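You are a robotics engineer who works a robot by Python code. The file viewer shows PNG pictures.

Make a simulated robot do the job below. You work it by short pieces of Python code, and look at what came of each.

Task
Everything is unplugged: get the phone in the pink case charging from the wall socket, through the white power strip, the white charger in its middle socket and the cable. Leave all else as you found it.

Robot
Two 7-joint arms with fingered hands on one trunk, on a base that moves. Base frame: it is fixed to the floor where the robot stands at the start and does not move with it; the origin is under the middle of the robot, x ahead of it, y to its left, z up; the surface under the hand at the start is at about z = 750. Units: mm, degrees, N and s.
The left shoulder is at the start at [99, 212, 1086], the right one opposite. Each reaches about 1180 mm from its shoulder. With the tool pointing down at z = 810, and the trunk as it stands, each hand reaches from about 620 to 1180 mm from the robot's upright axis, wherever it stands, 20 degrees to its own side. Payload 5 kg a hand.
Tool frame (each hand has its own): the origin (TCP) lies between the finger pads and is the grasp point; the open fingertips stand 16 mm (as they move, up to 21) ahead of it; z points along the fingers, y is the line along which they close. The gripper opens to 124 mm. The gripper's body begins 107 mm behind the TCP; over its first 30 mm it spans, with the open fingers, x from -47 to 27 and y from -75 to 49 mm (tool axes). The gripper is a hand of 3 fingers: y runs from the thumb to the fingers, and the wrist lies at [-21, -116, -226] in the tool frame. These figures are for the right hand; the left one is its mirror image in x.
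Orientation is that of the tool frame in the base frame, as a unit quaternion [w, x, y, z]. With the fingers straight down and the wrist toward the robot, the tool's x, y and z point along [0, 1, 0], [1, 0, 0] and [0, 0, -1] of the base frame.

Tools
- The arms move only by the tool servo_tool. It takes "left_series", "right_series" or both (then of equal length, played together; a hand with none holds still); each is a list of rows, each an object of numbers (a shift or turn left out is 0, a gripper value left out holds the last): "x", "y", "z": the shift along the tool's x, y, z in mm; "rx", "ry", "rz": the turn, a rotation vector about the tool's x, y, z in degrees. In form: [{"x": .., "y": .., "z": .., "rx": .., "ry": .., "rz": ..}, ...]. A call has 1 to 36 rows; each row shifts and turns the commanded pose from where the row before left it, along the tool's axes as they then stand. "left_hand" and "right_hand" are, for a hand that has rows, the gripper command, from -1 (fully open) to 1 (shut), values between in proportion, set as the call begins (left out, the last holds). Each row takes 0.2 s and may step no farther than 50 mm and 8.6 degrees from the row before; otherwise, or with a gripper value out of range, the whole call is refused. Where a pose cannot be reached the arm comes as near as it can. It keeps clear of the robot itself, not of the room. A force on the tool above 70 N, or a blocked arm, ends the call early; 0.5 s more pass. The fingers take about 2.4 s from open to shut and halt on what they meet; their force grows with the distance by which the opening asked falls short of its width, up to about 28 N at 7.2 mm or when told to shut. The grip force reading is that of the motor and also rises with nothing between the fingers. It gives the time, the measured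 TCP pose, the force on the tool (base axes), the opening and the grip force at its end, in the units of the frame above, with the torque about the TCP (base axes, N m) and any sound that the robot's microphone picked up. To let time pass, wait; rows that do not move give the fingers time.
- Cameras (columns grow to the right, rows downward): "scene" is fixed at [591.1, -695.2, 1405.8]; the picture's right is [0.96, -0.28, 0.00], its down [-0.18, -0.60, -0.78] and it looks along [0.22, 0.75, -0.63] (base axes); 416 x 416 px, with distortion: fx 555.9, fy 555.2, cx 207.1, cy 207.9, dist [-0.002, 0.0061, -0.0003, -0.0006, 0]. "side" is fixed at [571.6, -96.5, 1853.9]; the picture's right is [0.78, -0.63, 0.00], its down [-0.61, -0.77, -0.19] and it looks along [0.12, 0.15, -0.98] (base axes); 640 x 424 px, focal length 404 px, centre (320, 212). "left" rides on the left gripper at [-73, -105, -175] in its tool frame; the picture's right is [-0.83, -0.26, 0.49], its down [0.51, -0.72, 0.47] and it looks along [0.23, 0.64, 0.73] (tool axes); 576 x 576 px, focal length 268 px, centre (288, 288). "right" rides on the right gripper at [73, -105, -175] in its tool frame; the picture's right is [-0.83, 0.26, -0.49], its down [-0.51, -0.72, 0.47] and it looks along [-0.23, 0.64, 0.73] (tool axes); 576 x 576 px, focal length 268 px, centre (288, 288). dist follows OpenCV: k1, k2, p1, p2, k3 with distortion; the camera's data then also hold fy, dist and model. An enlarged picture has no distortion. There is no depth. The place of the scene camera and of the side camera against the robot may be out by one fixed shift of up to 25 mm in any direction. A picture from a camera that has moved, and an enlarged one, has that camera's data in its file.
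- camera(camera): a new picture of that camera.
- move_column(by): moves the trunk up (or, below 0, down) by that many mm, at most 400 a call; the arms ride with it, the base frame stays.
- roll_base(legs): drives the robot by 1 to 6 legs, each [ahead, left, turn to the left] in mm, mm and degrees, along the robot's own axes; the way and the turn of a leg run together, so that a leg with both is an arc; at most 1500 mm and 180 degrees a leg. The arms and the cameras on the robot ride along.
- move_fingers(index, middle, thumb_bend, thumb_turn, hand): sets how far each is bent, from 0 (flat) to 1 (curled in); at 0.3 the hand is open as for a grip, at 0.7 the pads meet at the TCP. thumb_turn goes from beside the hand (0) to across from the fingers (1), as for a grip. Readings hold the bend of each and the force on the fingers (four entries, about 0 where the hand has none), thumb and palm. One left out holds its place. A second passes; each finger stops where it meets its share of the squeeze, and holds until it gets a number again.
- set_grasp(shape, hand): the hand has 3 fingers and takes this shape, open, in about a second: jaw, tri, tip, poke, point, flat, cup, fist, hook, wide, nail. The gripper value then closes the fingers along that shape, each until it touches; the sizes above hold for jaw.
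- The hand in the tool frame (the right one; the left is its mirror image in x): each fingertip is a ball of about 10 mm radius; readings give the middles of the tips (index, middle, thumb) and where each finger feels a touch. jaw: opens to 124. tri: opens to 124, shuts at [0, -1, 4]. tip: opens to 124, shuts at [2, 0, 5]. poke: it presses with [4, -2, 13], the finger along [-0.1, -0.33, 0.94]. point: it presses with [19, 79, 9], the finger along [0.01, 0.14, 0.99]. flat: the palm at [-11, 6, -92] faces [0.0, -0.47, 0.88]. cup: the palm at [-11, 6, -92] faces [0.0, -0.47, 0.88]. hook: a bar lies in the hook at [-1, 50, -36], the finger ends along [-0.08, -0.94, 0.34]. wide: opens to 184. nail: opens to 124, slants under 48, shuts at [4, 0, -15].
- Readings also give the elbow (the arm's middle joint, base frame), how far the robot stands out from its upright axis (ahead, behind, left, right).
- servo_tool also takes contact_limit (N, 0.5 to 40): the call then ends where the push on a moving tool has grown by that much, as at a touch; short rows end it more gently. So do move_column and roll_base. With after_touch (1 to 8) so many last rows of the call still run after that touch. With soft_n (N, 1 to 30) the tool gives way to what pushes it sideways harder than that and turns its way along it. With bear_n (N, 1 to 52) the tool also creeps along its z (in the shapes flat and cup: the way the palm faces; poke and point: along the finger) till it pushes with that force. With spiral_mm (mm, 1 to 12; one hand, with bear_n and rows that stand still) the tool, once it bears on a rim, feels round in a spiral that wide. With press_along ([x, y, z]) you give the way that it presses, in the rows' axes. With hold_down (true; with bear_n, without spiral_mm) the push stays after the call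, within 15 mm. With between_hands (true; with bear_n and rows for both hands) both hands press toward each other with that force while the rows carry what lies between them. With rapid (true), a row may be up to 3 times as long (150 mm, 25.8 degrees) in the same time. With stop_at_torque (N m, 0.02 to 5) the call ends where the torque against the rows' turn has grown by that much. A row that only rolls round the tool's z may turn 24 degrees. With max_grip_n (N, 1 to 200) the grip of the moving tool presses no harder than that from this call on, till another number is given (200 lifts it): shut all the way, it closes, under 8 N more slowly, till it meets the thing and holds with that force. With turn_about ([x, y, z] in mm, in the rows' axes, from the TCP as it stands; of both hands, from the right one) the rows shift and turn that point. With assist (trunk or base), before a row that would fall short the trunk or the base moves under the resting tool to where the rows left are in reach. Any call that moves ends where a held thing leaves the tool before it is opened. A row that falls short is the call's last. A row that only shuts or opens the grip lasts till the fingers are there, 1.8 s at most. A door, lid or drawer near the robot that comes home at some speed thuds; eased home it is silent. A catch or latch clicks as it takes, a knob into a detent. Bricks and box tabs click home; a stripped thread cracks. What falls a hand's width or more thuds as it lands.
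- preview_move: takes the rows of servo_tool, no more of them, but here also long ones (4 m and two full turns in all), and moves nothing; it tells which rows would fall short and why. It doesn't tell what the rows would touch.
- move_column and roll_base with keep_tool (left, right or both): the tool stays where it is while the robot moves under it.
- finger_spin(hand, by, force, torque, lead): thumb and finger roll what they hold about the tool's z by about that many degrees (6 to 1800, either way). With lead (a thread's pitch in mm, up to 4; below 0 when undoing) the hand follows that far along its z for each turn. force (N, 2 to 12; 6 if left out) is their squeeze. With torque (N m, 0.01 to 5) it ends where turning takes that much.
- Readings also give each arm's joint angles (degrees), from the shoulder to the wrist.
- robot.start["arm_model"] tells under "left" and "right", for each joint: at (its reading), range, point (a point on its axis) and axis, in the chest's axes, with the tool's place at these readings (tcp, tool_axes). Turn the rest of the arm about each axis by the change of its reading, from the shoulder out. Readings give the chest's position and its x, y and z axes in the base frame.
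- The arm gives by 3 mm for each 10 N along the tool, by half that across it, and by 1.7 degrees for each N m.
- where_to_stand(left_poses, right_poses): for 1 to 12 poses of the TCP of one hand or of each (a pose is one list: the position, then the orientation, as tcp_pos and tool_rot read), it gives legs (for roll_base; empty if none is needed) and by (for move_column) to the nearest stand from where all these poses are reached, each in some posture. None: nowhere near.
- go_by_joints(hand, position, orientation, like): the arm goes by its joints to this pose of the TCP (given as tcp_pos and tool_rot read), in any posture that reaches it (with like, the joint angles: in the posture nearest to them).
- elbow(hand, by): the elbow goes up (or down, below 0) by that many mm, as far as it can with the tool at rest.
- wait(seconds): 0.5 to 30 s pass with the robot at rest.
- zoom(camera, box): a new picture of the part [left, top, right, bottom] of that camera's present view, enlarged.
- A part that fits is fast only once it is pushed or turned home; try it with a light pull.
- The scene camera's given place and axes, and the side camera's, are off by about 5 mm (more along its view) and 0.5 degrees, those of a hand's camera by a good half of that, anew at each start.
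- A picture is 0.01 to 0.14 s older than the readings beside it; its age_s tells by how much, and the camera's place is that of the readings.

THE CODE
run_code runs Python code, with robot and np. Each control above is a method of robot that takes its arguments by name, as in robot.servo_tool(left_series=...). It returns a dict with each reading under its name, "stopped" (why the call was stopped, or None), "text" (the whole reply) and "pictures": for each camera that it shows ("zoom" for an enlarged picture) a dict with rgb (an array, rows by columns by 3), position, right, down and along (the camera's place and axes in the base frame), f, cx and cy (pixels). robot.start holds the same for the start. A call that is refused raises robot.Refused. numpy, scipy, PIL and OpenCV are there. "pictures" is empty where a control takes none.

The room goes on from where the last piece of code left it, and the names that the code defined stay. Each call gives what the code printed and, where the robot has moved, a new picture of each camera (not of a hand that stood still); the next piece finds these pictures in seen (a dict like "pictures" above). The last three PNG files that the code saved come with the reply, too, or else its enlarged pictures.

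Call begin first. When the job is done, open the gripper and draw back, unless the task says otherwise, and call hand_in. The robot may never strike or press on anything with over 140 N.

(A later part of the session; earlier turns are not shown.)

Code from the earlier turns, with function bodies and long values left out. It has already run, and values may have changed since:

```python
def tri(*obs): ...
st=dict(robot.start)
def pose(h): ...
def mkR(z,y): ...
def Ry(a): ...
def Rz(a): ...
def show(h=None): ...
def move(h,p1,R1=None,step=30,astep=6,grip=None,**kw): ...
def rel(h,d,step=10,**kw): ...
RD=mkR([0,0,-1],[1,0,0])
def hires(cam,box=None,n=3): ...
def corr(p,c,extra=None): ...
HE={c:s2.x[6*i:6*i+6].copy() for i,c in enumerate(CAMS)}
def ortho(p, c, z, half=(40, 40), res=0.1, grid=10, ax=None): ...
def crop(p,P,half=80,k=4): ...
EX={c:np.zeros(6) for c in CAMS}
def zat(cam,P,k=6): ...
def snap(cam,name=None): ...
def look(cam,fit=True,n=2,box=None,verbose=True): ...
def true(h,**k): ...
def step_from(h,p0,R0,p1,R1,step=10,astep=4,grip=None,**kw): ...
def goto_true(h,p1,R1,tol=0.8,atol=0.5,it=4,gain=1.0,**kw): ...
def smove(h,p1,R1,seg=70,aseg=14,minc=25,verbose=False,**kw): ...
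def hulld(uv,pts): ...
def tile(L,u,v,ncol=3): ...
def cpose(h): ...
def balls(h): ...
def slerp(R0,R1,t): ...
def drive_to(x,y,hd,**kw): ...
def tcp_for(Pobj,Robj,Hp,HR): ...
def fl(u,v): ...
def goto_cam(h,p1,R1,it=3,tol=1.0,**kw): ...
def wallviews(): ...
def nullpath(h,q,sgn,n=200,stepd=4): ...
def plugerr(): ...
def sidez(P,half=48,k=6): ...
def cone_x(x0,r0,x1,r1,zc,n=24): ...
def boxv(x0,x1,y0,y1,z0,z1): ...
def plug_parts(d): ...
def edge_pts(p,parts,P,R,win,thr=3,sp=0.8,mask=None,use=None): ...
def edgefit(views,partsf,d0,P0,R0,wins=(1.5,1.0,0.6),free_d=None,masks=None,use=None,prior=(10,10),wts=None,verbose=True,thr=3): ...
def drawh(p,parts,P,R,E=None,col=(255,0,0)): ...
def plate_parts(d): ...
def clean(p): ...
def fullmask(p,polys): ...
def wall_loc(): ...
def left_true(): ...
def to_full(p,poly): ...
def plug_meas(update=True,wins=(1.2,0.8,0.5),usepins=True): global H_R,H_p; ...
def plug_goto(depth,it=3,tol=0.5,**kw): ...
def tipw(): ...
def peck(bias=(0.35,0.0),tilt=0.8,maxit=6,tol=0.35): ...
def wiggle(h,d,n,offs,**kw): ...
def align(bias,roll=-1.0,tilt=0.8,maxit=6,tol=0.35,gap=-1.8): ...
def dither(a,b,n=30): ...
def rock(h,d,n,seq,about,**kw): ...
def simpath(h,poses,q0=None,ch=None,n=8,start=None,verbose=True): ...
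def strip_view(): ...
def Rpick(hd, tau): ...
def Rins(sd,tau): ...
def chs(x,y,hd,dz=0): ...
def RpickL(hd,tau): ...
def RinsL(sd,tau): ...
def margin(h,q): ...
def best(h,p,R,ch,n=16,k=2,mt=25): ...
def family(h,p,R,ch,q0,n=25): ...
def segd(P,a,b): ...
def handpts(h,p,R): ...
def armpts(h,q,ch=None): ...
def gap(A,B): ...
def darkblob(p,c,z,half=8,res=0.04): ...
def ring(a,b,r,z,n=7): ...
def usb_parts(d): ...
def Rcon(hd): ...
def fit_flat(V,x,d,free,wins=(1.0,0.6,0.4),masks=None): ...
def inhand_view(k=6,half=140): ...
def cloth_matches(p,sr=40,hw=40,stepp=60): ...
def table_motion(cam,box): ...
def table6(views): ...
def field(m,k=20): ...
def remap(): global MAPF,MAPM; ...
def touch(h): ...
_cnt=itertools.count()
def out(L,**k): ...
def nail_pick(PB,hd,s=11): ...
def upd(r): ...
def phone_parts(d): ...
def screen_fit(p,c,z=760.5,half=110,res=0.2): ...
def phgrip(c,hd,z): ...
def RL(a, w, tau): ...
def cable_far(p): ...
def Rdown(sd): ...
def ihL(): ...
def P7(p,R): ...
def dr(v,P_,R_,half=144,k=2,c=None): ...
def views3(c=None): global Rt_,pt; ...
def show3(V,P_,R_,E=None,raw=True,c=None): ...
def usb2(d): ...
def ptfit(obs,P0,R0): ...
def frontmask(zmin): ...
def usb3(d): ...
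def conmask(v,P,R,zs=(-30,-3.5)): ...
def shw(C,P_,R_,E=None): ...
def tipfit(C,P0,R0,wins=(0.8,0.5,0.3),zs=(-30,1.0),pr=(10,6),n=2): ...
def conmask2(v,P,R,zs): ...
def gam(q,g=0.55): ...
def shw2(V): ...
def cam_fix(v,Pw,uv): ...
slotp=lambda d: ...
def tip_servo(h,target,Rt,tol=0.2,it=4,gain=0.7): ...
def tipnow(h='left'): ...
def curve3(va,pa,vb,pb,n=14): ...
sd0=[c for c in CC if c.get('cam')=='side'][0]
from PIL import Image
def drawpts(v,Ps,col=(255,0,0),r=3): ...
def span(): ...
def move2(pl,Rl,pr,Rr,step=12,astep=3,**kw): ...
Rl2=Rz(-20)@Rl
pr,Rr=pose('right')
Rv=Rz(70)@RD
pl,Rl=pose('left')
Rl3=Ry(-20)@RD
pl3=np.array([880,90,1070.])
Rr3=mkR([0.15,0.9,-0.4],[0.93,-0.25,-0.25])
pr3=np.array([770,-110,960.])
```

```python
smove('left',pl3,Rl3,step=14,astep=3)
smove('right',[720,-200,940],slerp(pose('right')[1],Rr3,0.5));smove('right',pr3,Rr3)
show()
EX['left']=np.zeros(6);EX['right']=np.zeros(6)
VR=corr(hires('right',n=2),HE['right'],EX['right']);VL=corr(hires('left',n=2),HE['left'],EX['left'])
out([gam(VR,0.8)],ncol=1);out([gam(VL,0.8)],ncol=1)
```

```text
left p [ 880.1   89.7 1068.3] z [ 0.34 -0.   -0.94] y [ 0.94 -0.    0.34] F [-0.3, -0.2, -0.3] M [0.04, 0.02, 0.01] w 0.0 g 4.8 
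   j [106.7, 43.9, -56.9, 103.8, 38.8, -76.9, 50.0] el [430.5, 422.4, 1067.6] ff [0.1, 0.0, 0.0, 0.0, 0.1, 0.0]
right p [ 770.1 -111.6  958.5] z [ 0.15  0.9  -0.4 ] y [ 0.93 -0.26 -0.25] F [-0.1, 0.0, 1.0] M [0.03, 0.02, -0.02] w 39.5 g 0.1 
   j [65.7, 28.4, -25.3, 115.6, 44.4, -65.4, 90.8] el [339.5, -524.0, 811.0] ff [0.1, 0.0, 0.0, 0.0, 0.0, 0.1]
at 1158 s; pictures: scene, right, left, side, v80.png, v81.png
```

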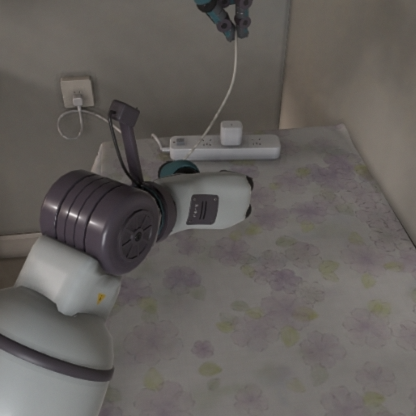

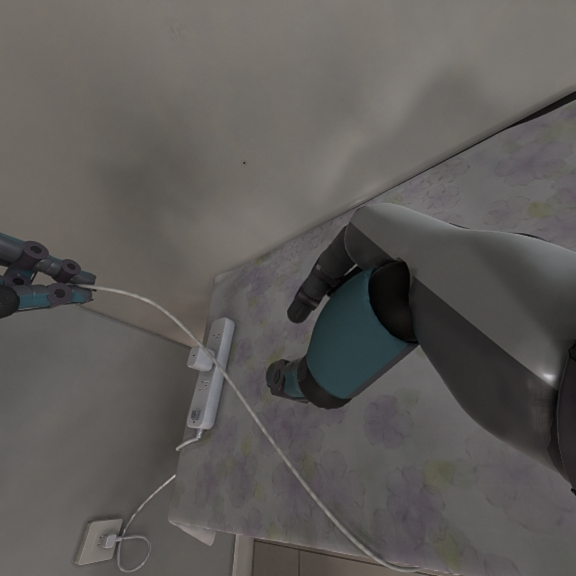

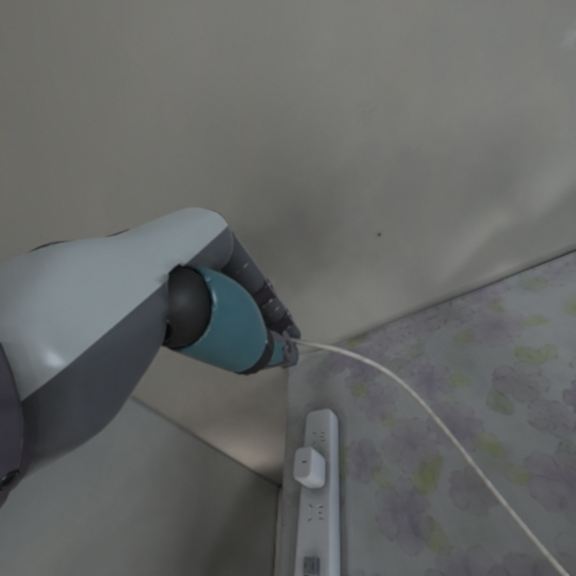

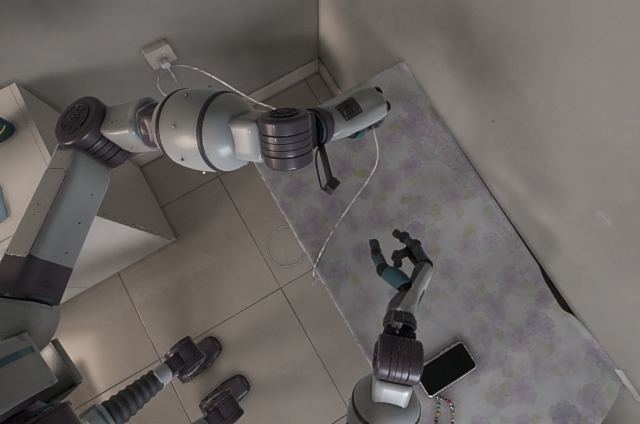

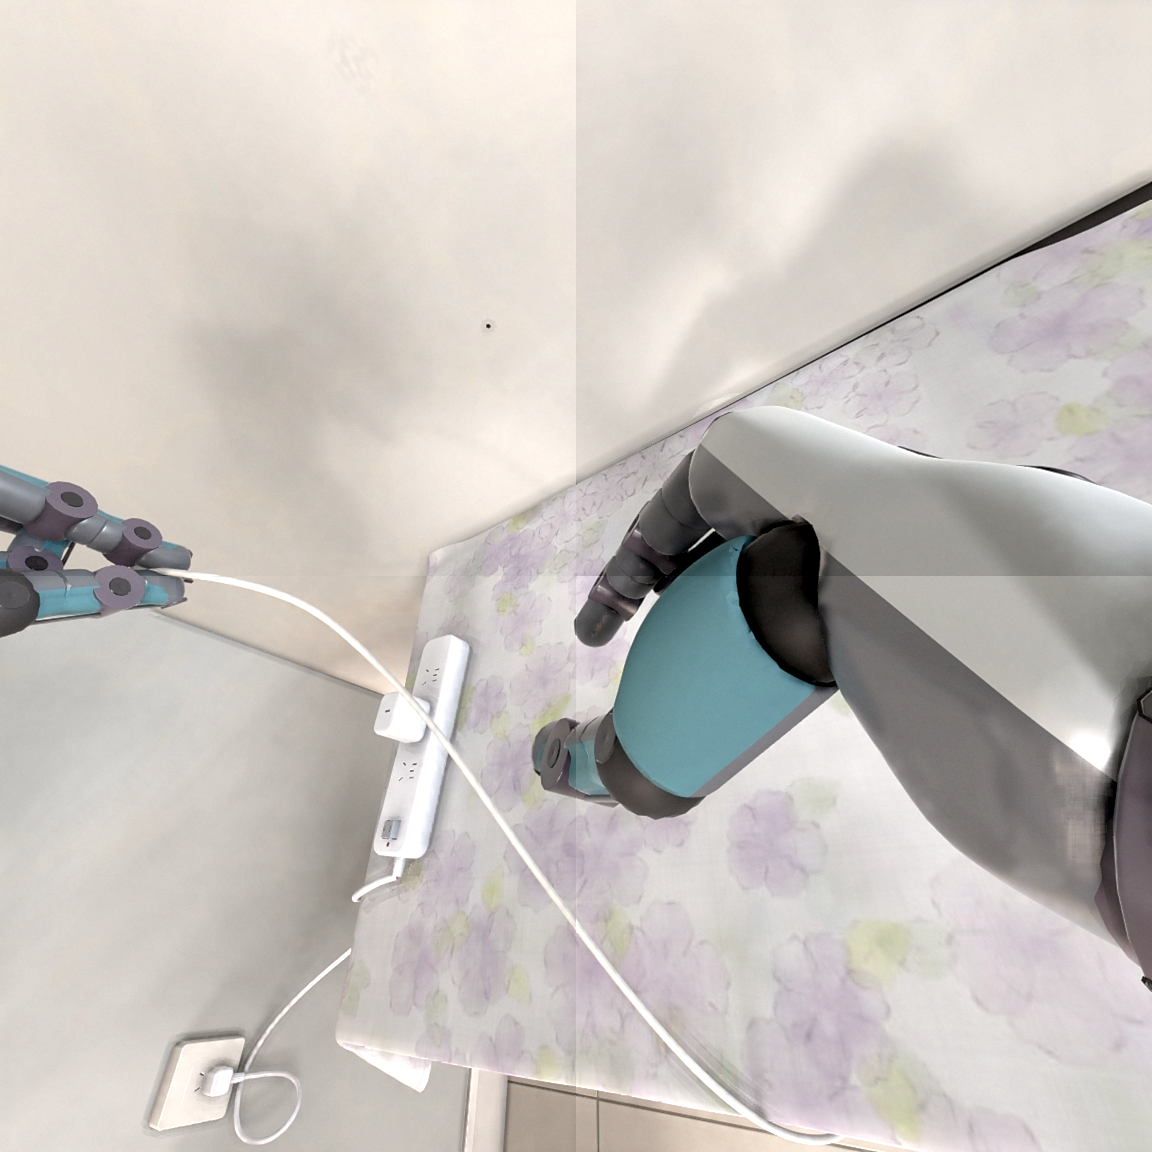

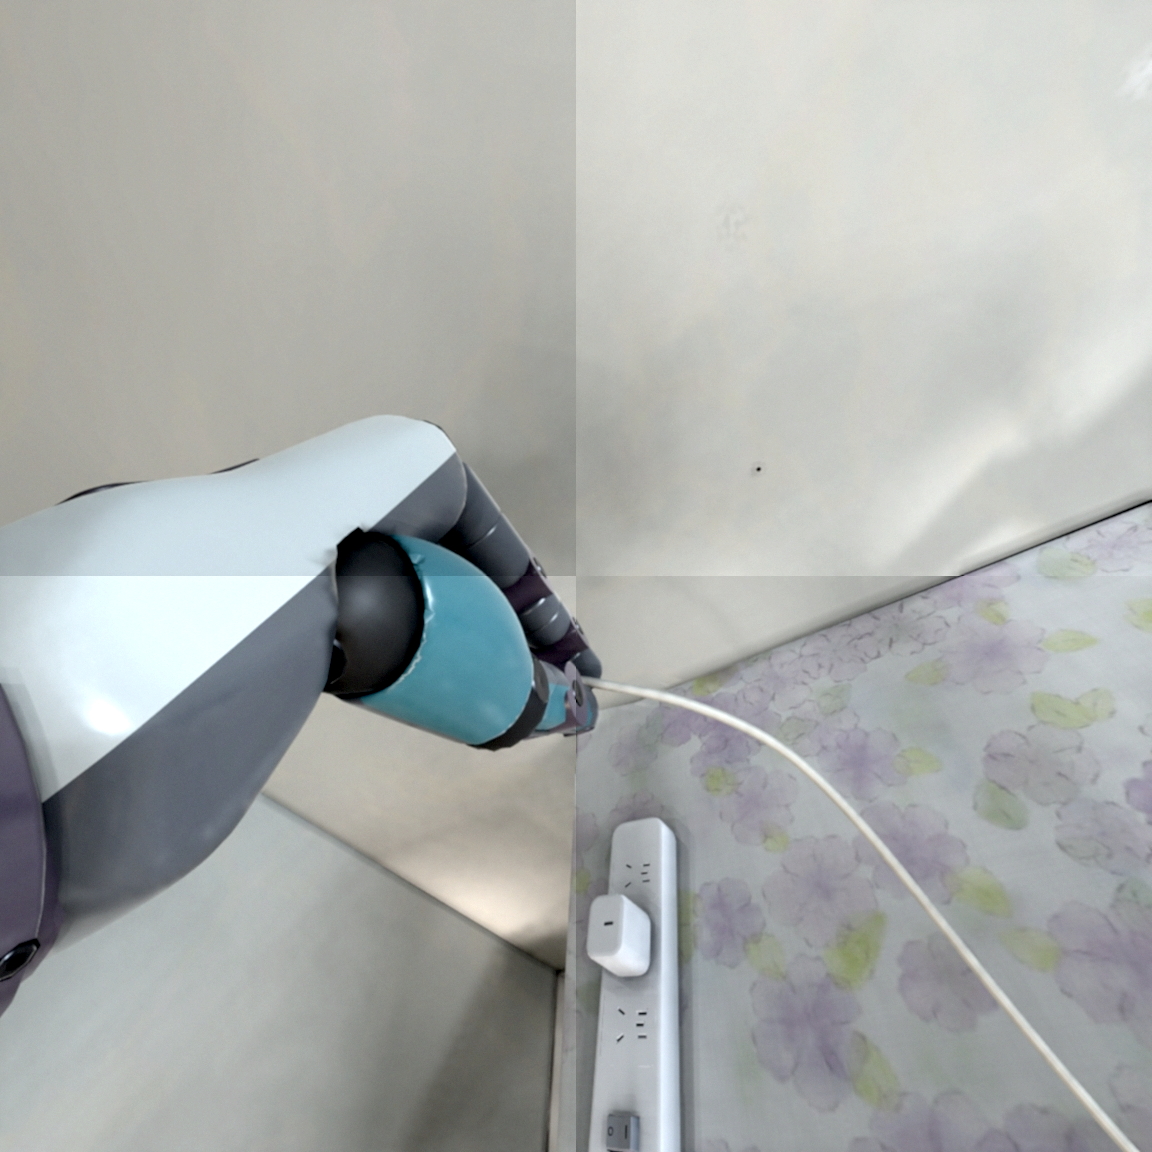

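```python
pr_=[(170,573),(220,579),(270,591),(320,616),(370,660),(420,715),(470,778),(520,850),(570,917),(620,982),(670,1042),(720,1092)]
pl_=[(600,684),(650,694),(700,708),(750,730),(800,762),(850,813),(900,872),(950,935),(1000,997),(1050,1057),(1100,1115),(1135,1150)]
c1=curve3(VR,pr_,VL,pl_,n=16)
sv=corr(snap('side'),HE['side'],EX['side'])
c2=curve3(VR,pr_,sv,[(376,131),(378.5,150),(372.5,172),(358.5,193),(343.5,215),(328.5,240),(317.5,262),(313.5,282)],n=16)
print(np.c_[c1,c2]);print(np.cumsum(np.linalg.norm(np.diff(c1[:,:3],axis=0),axis=1)))
```

```text
[[ 876.8    77.52 1063.09    0.23    1.    838.18   22.56 1073.36    0.09   26.  ]
 [ 874.19   60.61 1043.66    0.2    14.    853.1    32.35 1051.17    0.19   22.  ]
 [ 867.72   44.05 1022.86    0.19   28.    863.64   38.76 1024.74    0.05   21.  ]
 [ 854.85   29.68 1001.13    0.46   44.    855.21   30.2  1000.98    0.45   29.  ]
 [ 840.     23.07  977.83    0.62   60.    838.87   21.42  978.9     0.47   39.  ]
 [ 823.29   18.62  954.7     0.01   77.    822.51   17.08  955.74    0.37   48.  ]
 [ 804.97   14.71  931.84    0.16   96.    804.89   13.87  932.47    0.58   57.  ]
 [ 785.28   10.19  910.54    0.24  117.    783.98    8.97  911.73    1.01   67.  ]
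 [ 763.63    4.34  892.46    0.13  142.    763.49    4.15  892.67    0.02   76.  ]
 [ 752.29    2.68  870.27   16.65  149.    742.35   -1.88  876.04    0.46   85.  ]
 [ 744.      1.9   847.13   38.68  149.    721.43   -8.79  860.14    0.63   94.  ]
 [ 735.     -0.83  828.23   61.03  149.    702.13  -15.17  843.79    0.5   102.  ]
 [ 725.61   -5.5   815.42   83.24  149.    684.25  -21.02  827.4     1.17  109.  ]
 [ 716.48  -11.93  808.85  104.63  149.    665.1   -28.39  812.64    1.13  117.  ]
 [ 708.23  -19.77  807.65  124.66  149.    649.14  -34.48  795.24    1.12  123.  ]
 [ 701.27  -28.65  810.6   143.11  149.    632.51  -42.67  777.76    0.35  130.  ]]
[ 25.88  53.25  82.31 110.71 139.59 169.15 198.5  227.31 252.28 276.88 297.99 314.55 327.5  338.94 350.6 ]
at 1158 s; pictures: none, as the robot has not moved
```

```python
cpt=np.array([747,-0.6,879.7]);tg=np.array([0.775,0.24,0.59]);tg/=np.linalg.norm(tg)
zt=np.array([0,0.93,-0.38]);zt-=tg*(zt@tg);zt/=np.linalg.norm(zt)
Rc=mkR(zt,np.cross(zt,tg));print(Rc[:,0]);pc=cpt-Rc@[1.2,-0.3,3.0]
q=simpath('right',[(pc-45*zt,Rc),(pc,Rc)])
if q is not None:
    smove('right',pc-45*zt,Rc,step=12);move('right',pc,Rc,step=6)
    v=zat('right',cpt,k=4);vs=zat('side',cpt,k=6)
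    out([drawpts(gam(v,0.8),c2[6:14,:3]),drawpts(gam(vs,0.8),c2[6:14,:3])],ncol=2)
```

```text
[0.77 0.24 0.59]
[746. -45. 897.] [ 69.  20. -29. 109.  50. -86. 110.] {'cab': 806, 'items': 764, 'table': 100, 'wallL': 954} [ 374. -459.  803.]
[746.  -4. 880.] [ 69.  17. -32. 107.  47. -84. 112.] {'cab': 771, 'items': 764, 'table': 91, 'wallL': 913} [ 378. -432.  796.]
at 1163 s; pictures: scene, right, side, v82.png
```

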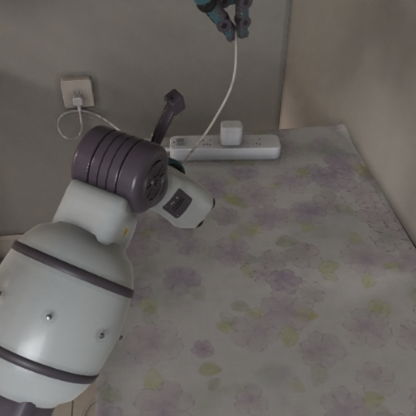

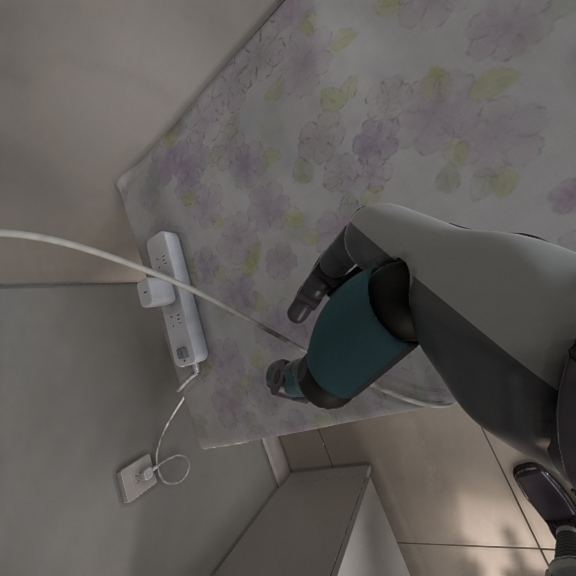

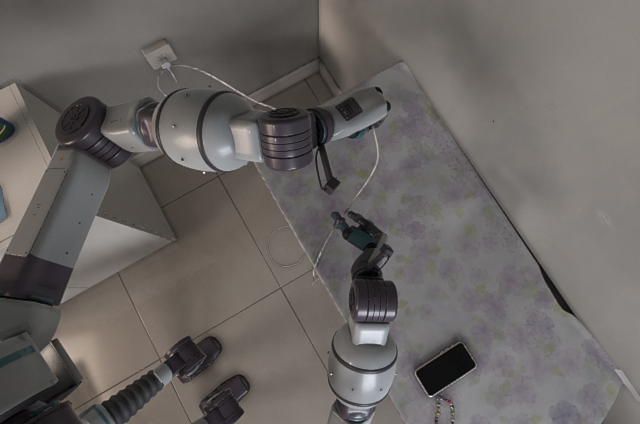

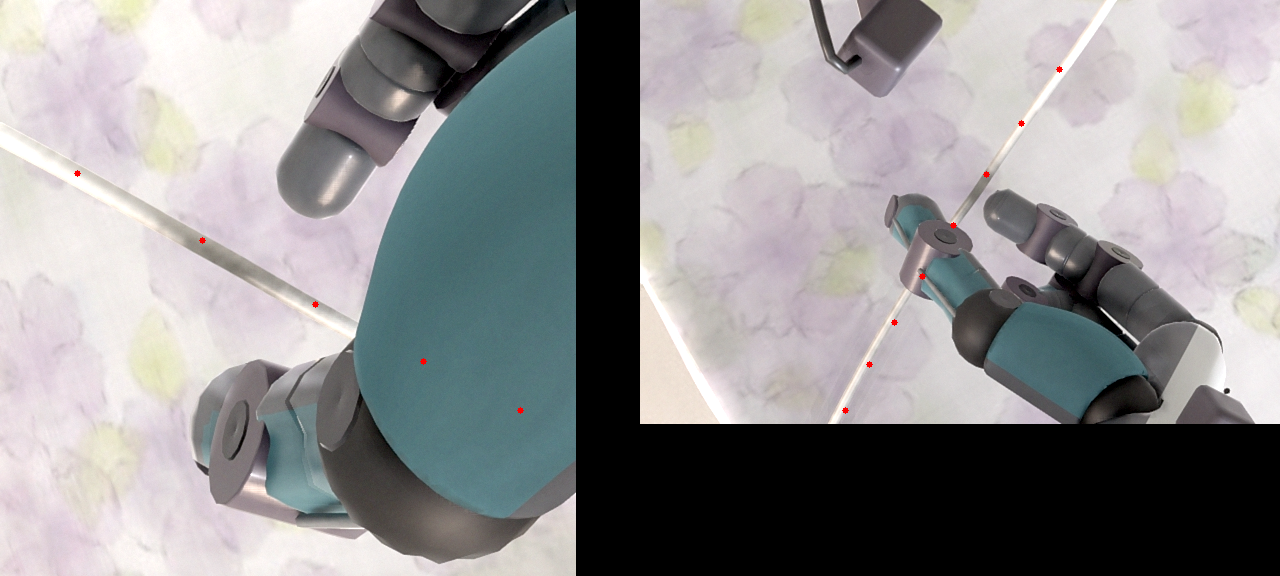

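```python
r=upd(robot.servo_tool(right_series=[{}]*8,right_hand=1.0,max_grip_n=10));print(st['right_fingertips'],st['right_gripper_force'])
Rr4=Rz(0)@Ry(-15)@RD;pr4=np.array([850,-200,1010.])
Rl4=Ry(-10)@RD;pl4=np.array([880,10,930.])
pr,Rr=pose('right');pl,Rl=pose('left')
mid_r=np.array([800,-110,950.]);mid_l=np.array([880,70,1020.])
simpath('right',[(mid_r,slerp(Rr,Rr4,0.5)),(pr4,Rr4)]);simpath('left',[(mid_l,Rl),(pl4,Rl4)])
for nm,p,R,s in(('l',pl4,Rl4,-1),('r',pr4,Rr4,1),('lm',mid_l,Rl,-1),('rm',mid_r,slerp(Rr,Rr4,0.5),1)): print(nm,p+R@[73*s,-105,-175],p+R@[-21*s,-116,-226])
out([gam(zat('right',cpt,k=6),0.8)],ncol=1)
```

```text
[[4.4, 7.4, 6.3], [-13.2, -3.1, -70.9], [0.4, -12.4, 5.3]] 9.9
[ 800. -110.  950.] [ 88.  27. -42. 105.  43. -92.  83.] {'cab': 784, 'items': 764, 'table': 91, 'wallL': 907} [ 453. -505.  922.]
[ 850. -200. 1010.] [100.  35. -53. 106.  32. -87.  53.] {'cab': 821, 'items': 764, 'table': 134, 'wallL': 907} [ 464. -560. 1010.]
[ 880.   70. 1020.] [103.  43. -59. 105.  34. -75.  53.] {'cab': 262, 'items': 194, 'table': 305, 'wallL': 378} [ 431.  416. 1044.]
[880.  10. 930.] [101.  36. -62.  98.  36. -79.  54.] {'cab': 263, 'items': 198, 'table': 254, 'wallL': 389} [ 460.  366. 1016.]
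l [ 746.21  -63.   1084.11] [ 726.52   31.   1132.42]
r [ 703.28 -127.   1151.86] [ 679.46 -221.   1198.28]
lm [ 721.11   -2.43 1148.4 ] [ 693.7    91.65 1192.61]
rm [ 733.41 -112.02 1156.25] [ 686.61 -208.81 1155.8 ]
at 1167 s; pictures: scene, right, side, v83.png
```

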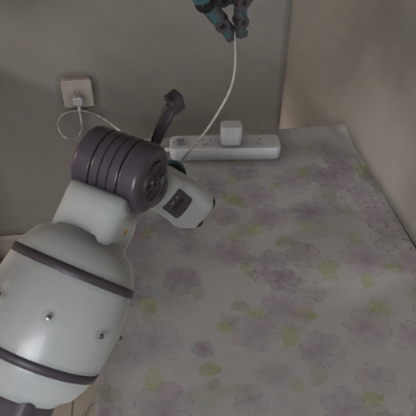

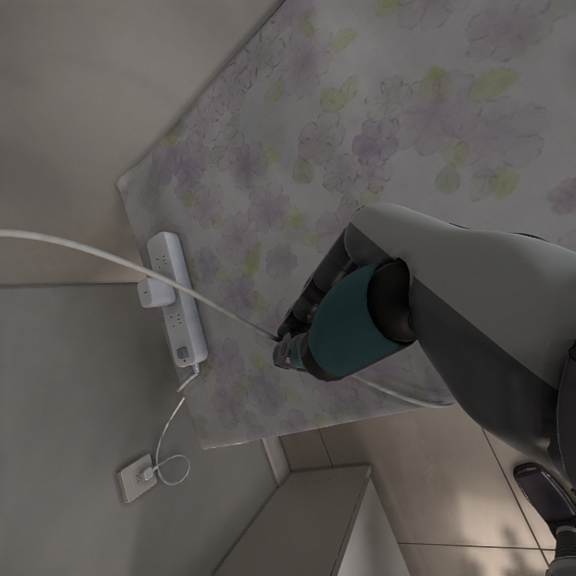

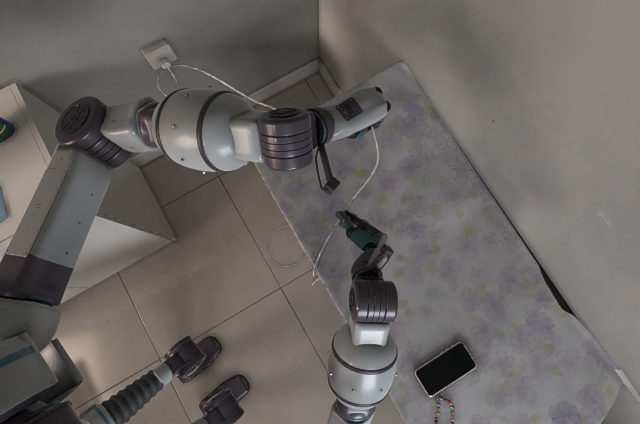

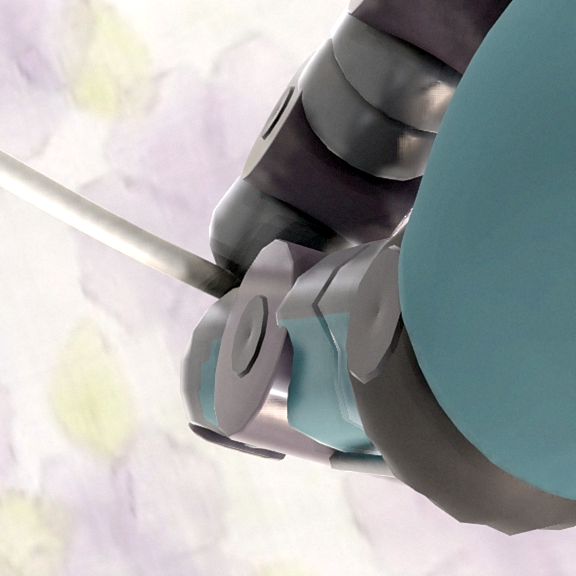

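```python
upd(robot.servo_tool(right_series=[{}]*4,right_hand=0.7,max_grip_n=200))
rel('right',zt*8,step=4)
r=upd(robot.servo_tool(right_series=[{}]*6,right_hand=1.0,max_grip_n=10));print(st['right_fingertips'],st['right_gripper_force'])
L=[gam(zat('right',cpt,k=6),0.8)]
Rr4=Rz(20)@Ry(-15)@RD
pr,Rr=pose('right');pl,Rl=pose('left')
move2(mid_l,Rz(0)@Rl,mid_r+[0,-10,0],slerp(Rr,Rr4,0.5))
move2(pl4+[-20,0,0],Rl4,pr4,Rr4)
pr,Rr=pose('right');L.append(gam(zat('right',pr,k=6),0.8));print(st['right_fingertips'],st['left_fingertips'])
out(L,ncol=2)
```

```text
[[5.5, 7.9, 6.3], [-13.2, -4.8, -68.3], [0.6, -12.1, 5.0]] 10.0
err [-2.3  2.2  0.9] [0.2 0.8 1.4] {'cab': 263, 'items': 194, 'table': 306, 'wallL': 384} {'cab': 821, 'items': 764, 'table': 122, 'wallL': 938}
err [ 2.1 -2.2  0.6] [ 0.4 -0.8 -1.9] {'cab': 266, 'items': 219, 'table': 253, 'wallL': 423} {'cab': 820, 'items': 763, 'table': 187, 'wallL': 984}
[[5.5, 5.2, 4.2], [-13.3, -1.6, -71.4], [1.8, -13.1, 4.5]] [[-3.9, 5.9, 6.4], [13.0, -2.9, -71.1], [3.9, -7.2, 3.8]]
at 1184 s; pictures: scene, right, left, side, v84.png
```

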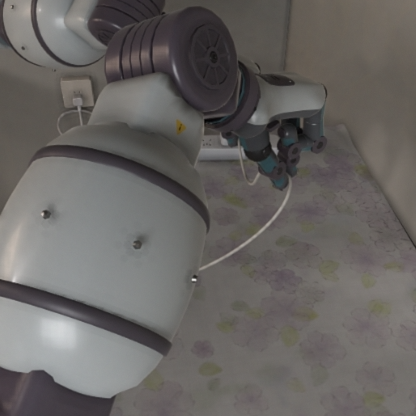

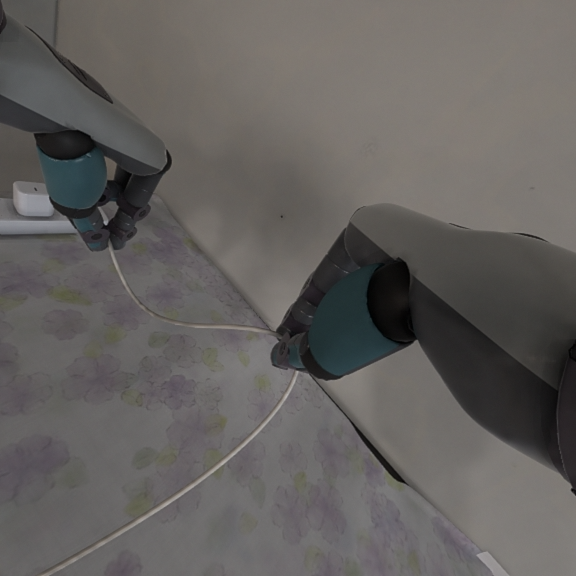

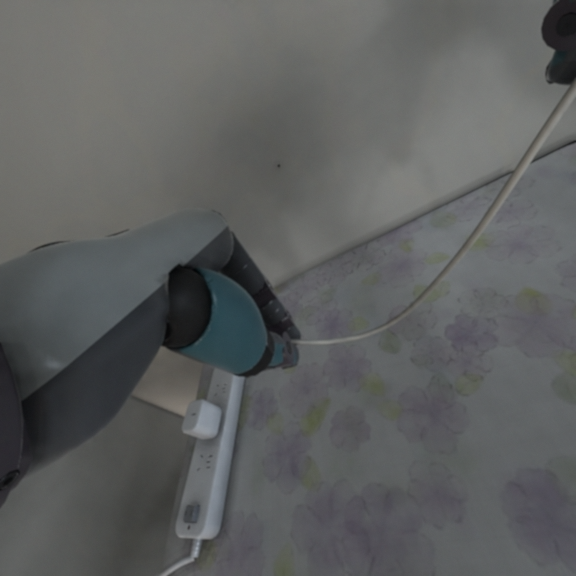

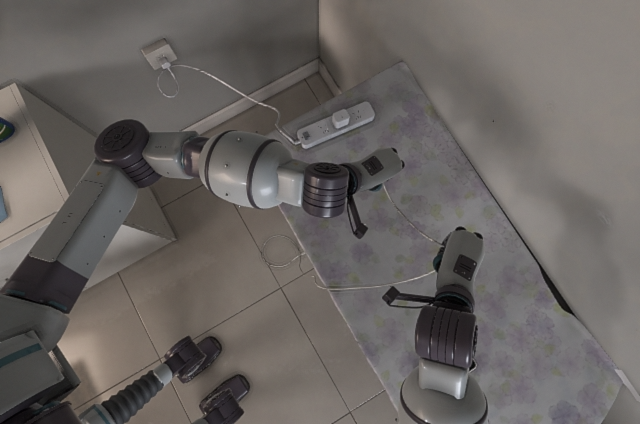

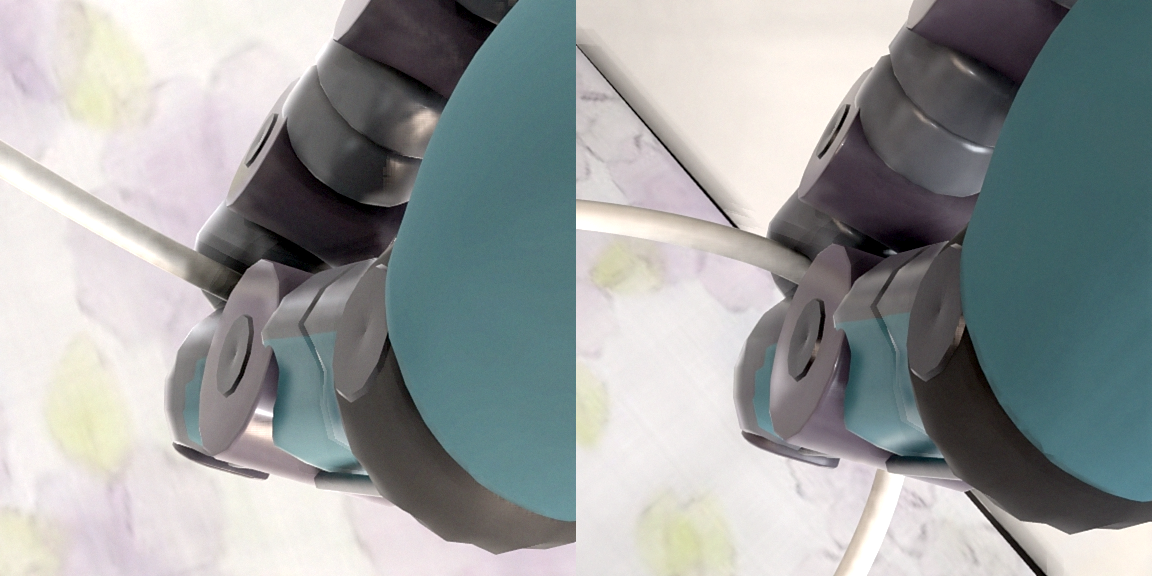

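```python
pr,Rr=pose('right');pl,Rl=pose('left')
simpath('right',[(np.array([860,-180,1075.]),Rr)])
move2([860,-10,925],Rl,[860,-180,1075],Rr)
upd(robot.servo_tool(left_series=[{}]*6,left_hand=0.45,max_grip_n=200))
rel('left',[0,70,10],step=8)
upd(robot.wait(seconds=1.5))
show();print(st['right_fingertips'])
```

```text
[ 860. -180. 1075.] [102.  34. -46. 101.  47. -79.  31.] {'cab': 820, 'items': 763, 'table': 190, 'wallL': 962} [ 474. -552. 1026.]
err [ 2.   0.  -1.9] [-0.2 -0.5  1.3] {'cab': 272, 'items': 227, 'table': 248, 'wallL': 434} {'cab': 820, 'items': 763, 'table': 217, 'wallL': 962}
left p [860.8  61.3 933.9] z [ 0.18 -0.01 -0.98] y [ 0.98 -0.    0.18] F [-0.3, -0.5, 0.2] M [-0.02, -0.01, -0.03] w 32.6 g 0.0 
   j [99.5, 41.8, -60.3, 102.7, 38.2, -76.9, 52.8] el [424.8, 408.9, 1016.5] ff [0.0, 0.1, 0.1, 0.0, 0.0, 0.1]
right p [ 859.9 -180.6 1076.2] z [ 0.24  0.09 -0.97] y [0.91 0.33 0.26] F [-0.4, 1.3, 0.5] M [0.03, 0.0, -0.01] w 0.2 g 9.9 
   j [102.2, 33.7, -46.4, 100.9, 48.0, -79.1, 30.8] el [473.5, -554.2, 1030.1] ff [0.0, 0.0, 0.1, 0.1, 0.0, 0.0]
[[5.5, 5.2, 4.2], [-13.3, -1.6, -71.4], [1.8, -13.1, 4.5]]
at 1192 s; pictures: scene, right, left, side
```

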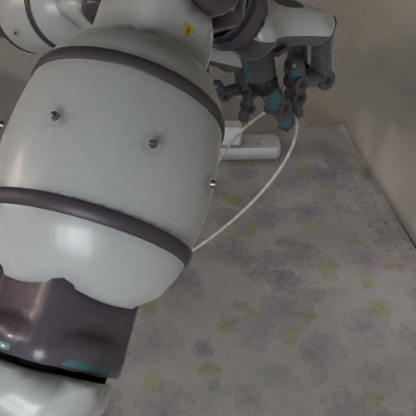

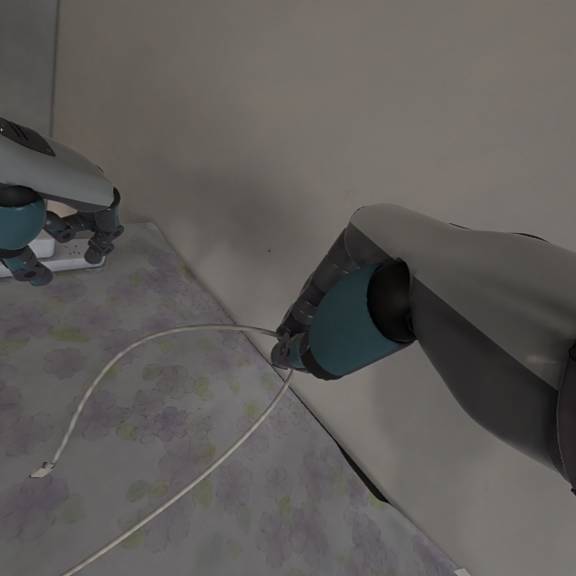

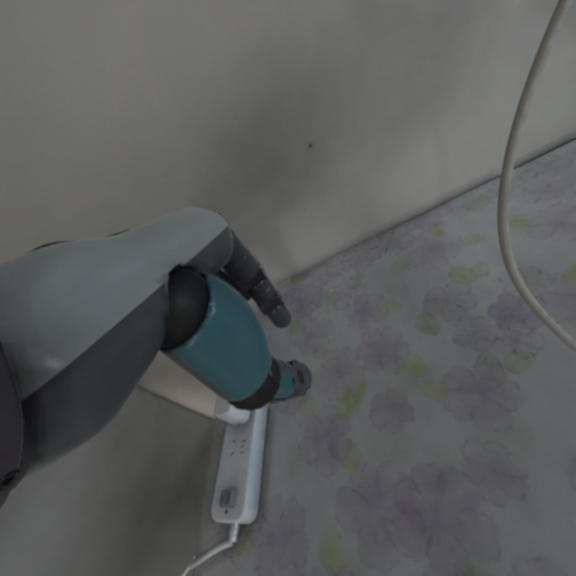

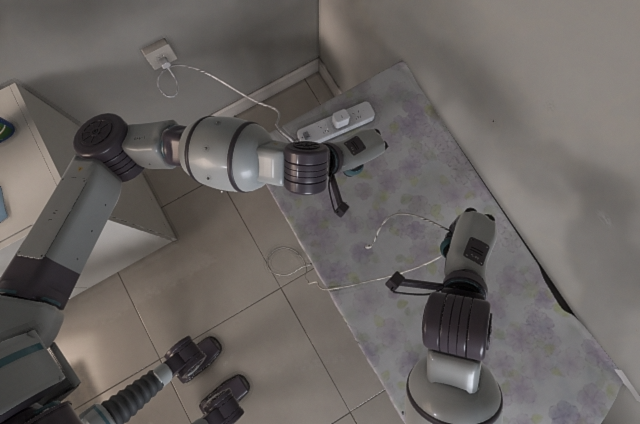

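```python
EX['right']=np.zeros(6)
vr=corr(snap('right'),HE['right'],EX['right']);sv=corr(snap('side'),HE['side'],EX['side'])
PA,e=tri((vr,41,471),(sv,368,248));print(PA,e)
z1=zat('right',PA,k=6);z2=zat('side',PA,k=6)
out([gam(z1,0.8),gam(crop(z2,PA,72,4),0.8)],ncol=2)
true('left')
VL=look('left');o=ortho(VL,(900,220),780,half=(150,120),res=0.3,grid=20)
Image.fromarray(np.hstack([ortho(sd0,(900,220),780,half=(150,120),res=0.3,grid=20),o,ortho(zat('side',np.array([900,220,780.]),k=5),(900,220),780,half=(150,120),res=0.3,grid=20)][1:])).save('v%d.png'%next(_cnt))
```

```text
[742.77 -99.54 883.07] [1.72 1.72]
locate left 79 med 0.06 corr [ 1.16 -2.37  1.1   0.27  0.01  0.21]
locate left 74 med 0.063 corr [ 1.12 -2.39  1.09  0.27  0.01  0.21]
at 1193 s; pictures: v85.png, v86.png
```

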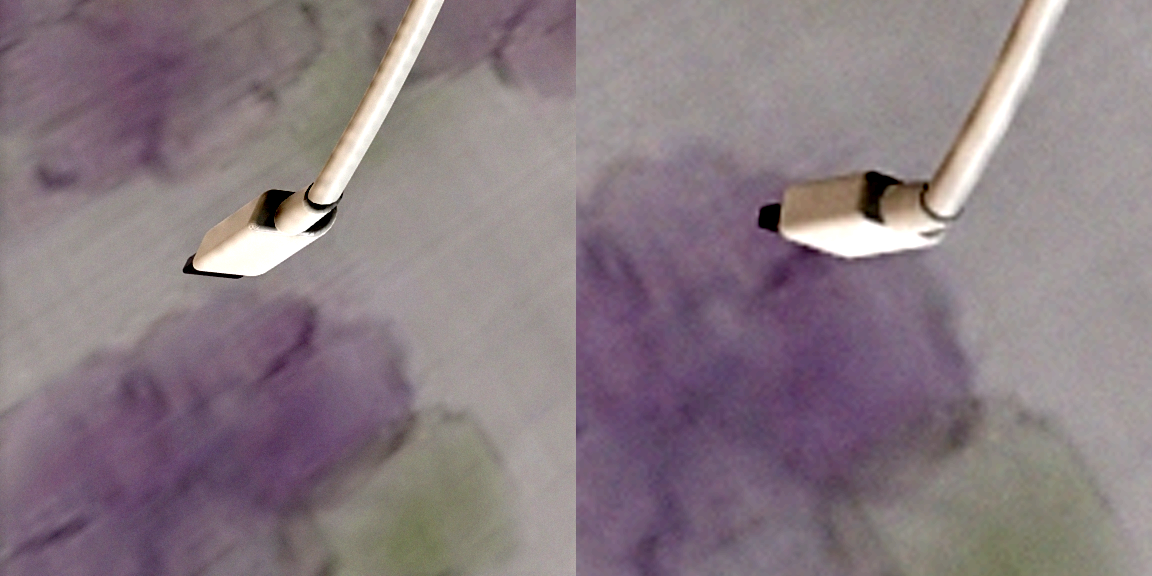

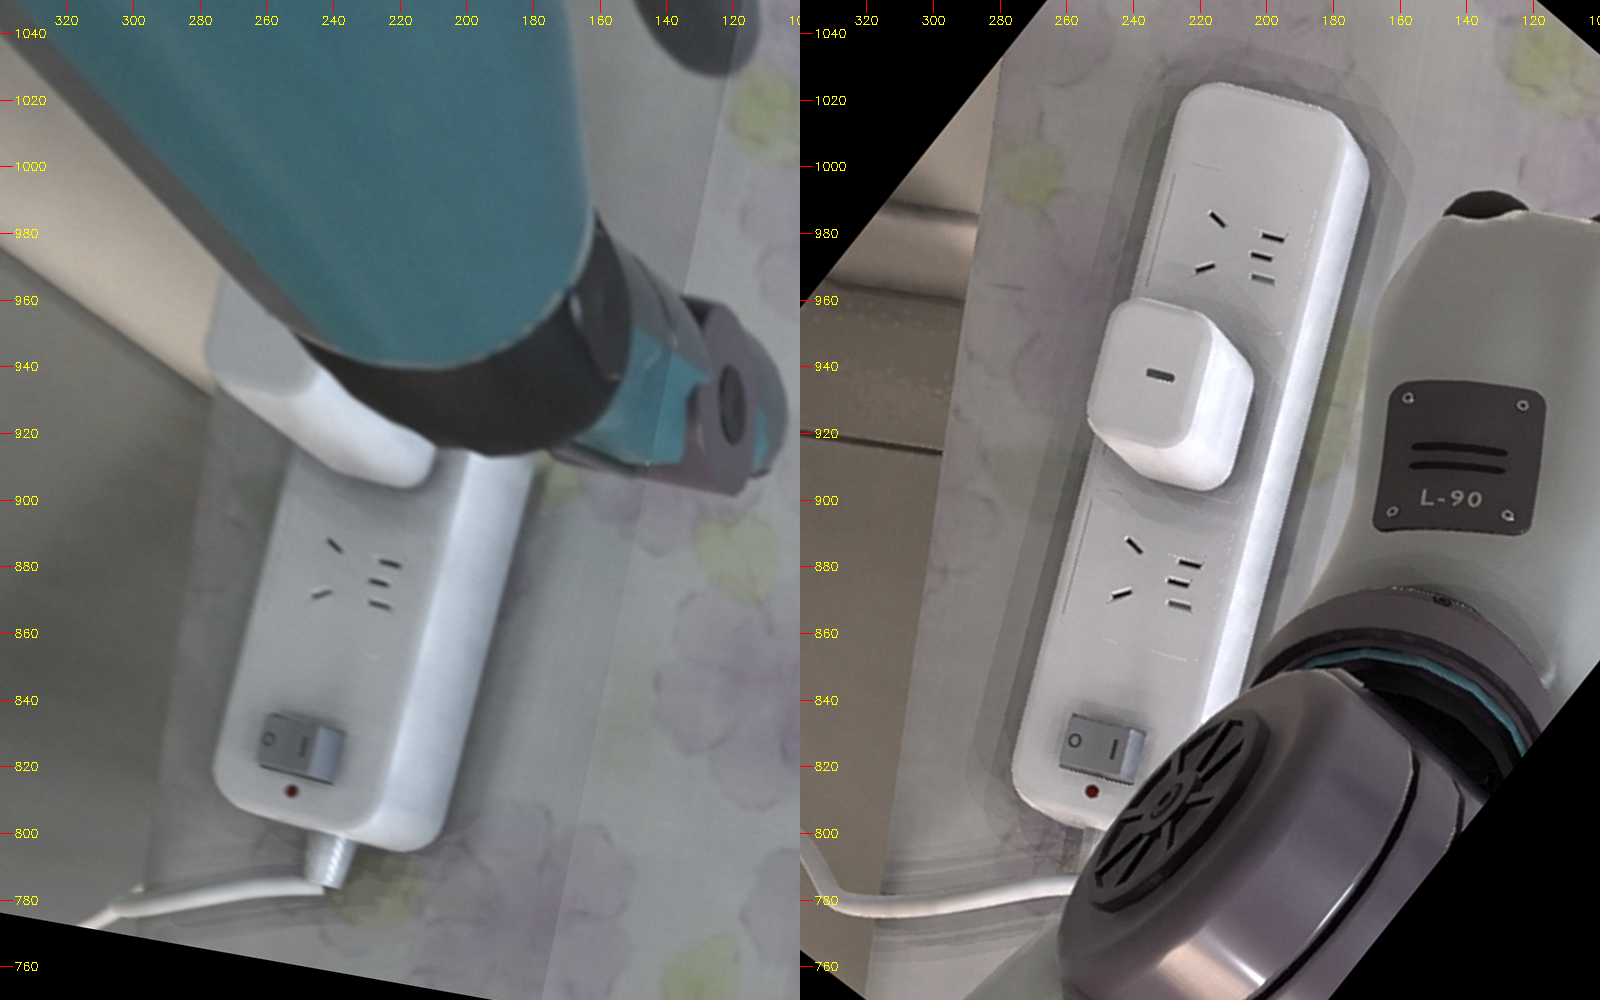

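```python
def strip_pose(cen,hd): return np.r_[cen,771.],Rz(hd)
cS,hS=np.array([912.5,226.5]),-13.5
def sgrip(cen,hd,z=771.5,s=-55):
    a=Rz(hd)@[1,0,0];return np.r_[np.array(cen)+s*a[:2],z],Rz(hd-90)@RD
pg,Rg=sgrip(cS,hS);pe,Re=sgrip([912,188],14)
pl,Rl=pose('left')
q=simpath('left',[(np.array([860,180,930]),slerp(Rl,Rg,0.5)),(pg+[0,0,90],Rg),(pg,Rg),(pe,Re)])
```

```text
[860 180 930] [101.  50. -57.  84.  90. -65. -27.] {'cab': 228, 'items': 148, 'table': 266, 'wallL': 342} [ 387.  462. 1047.]
[859. 239. 862.] [106.  37. -60.  49. 104. -98. -91.] {'cab': 235, 'items': 158, 'table': 250, 'wallL': 350} [ 466.  374. 1054.]
[859. 239. 772.] [102.  35. -61.  45. 103. -94. -97.] {'cab': 281, 'items': 229, 'table': 183, 'wallL': 391} [ 464.  360. 1018.]
[859. 175. 772.] [ 96.  41. -60.  66.  99. -73. -61.] {'cab': 227, 'items': 188, 'table': 170, 'wallL': 397} [423. 404. 994.]
at 1193 s; pictures: none, as the robot has not moved
```

```python
smove('left',[860,180,930],slerp(Rl,Rg,0.5))
upd(robot.set_grasp(shape='jaw',hand='left'));upd(robot.servo_tool(left_series=[{}]*3,left_hand=-0.3,max_grip_n=200));print(st['left_width'],st['left_fingertips'])
smove('left',pg+[0,0,75],Rg)
p,R=goto_true('left',pg+[0,0,40],Rg,tol=1.5,it=2,step=10)
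ft=np.array(st['left_fingertips']);print(p+ft@R.T)
out([drawpts(gam(look('left',n=1),0.8),[np.r_[x[:2],767] for x in p+ft@R.T])],ncol=1)
```

```text
80.1 [[-8.5, 50.0, 5.3], [15.8, 50.3, 5.1], [0.2, -50.5, 2.7]]
locate: too few 0
  left err [ -1.48  -0.58 -36.15] 0.35
  left err [-0.35 -1.55  1.01] 0.23
  left err [-0.1   0.54 -1.02] 0.45
[[838.84 192.31 807.25]
 [862.35 186.18 807.36]
 [871.34 288.62 808.82]]
locate left 7 med 0.027 corr [ 0.98  0.74  0.15 -0.05  0.07  0.02]
at 1208 s; pictures: scene, left, side, v87.png
```

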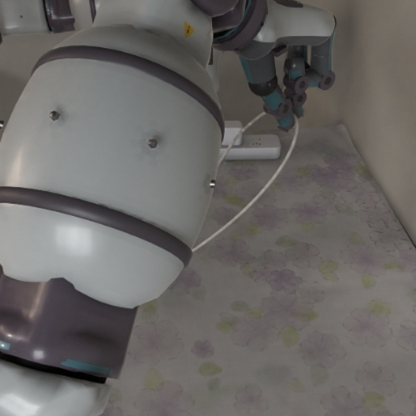

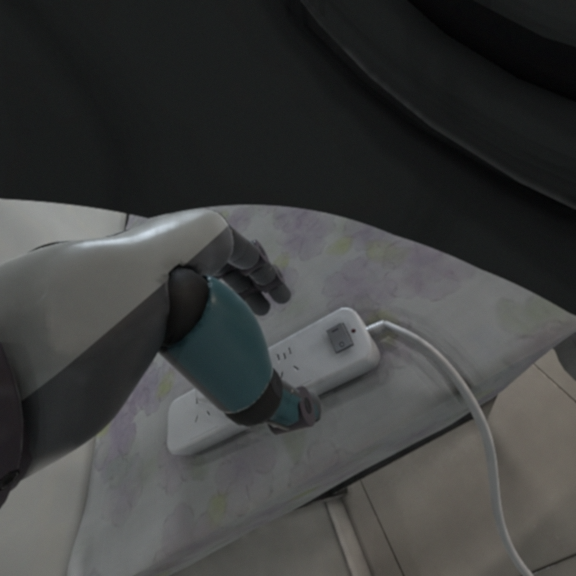

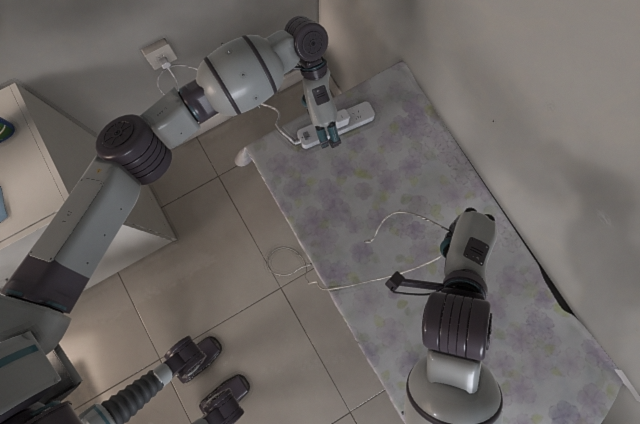

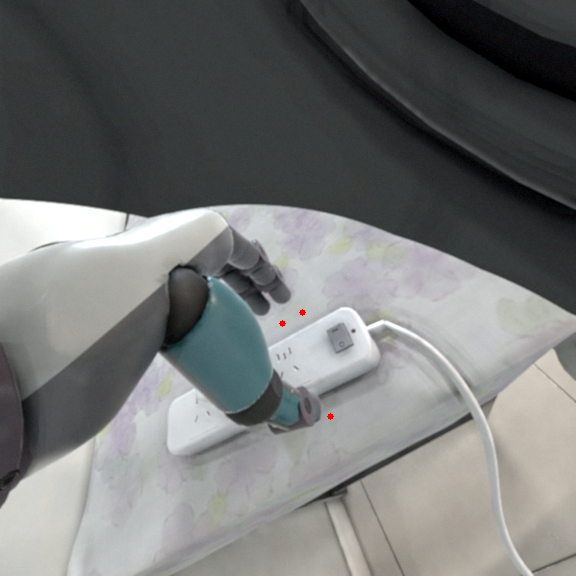

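```python
pg,Rg=sgrip(cS,hS,z=774)
r=step_from('left',p,R,pg,Rg,step=4,contact_limit=3)
r=upd(robot.servo_tool(left_series=[{}]*10,left_hand=0.35,max_grip_n=8));show('left');print(touch('left'),st['left_fingertips'])
```

```text
left p [857.3 238.3 773.7] z [ 0. -0. -1.] y [-0.23 -0.97  0.  ] F [0.9, 0.9, -0.6] M [0.03, -0.04, 0.07] w 48.7 g 7.6 
   j [101.2, 34.6, -59.6, 45.8, 102.0, -94.3, -96.1] el [461.6, 359.0, 1017.2] ff [4.7, 2.1, 0.1, 0.0, 7.9, 0.0]
['left_touch: [[-8.3, 23.7, 5.1], [15.6, 24.4, 3.9], [0.3, -30.4, 3.6]]'] [[-7.8, 32.0, 5.8], [14.2, 31.7, 3.9], [-0.5, -37.6, 3.6]]
at 1214 s; pictures: scene, left, side
```

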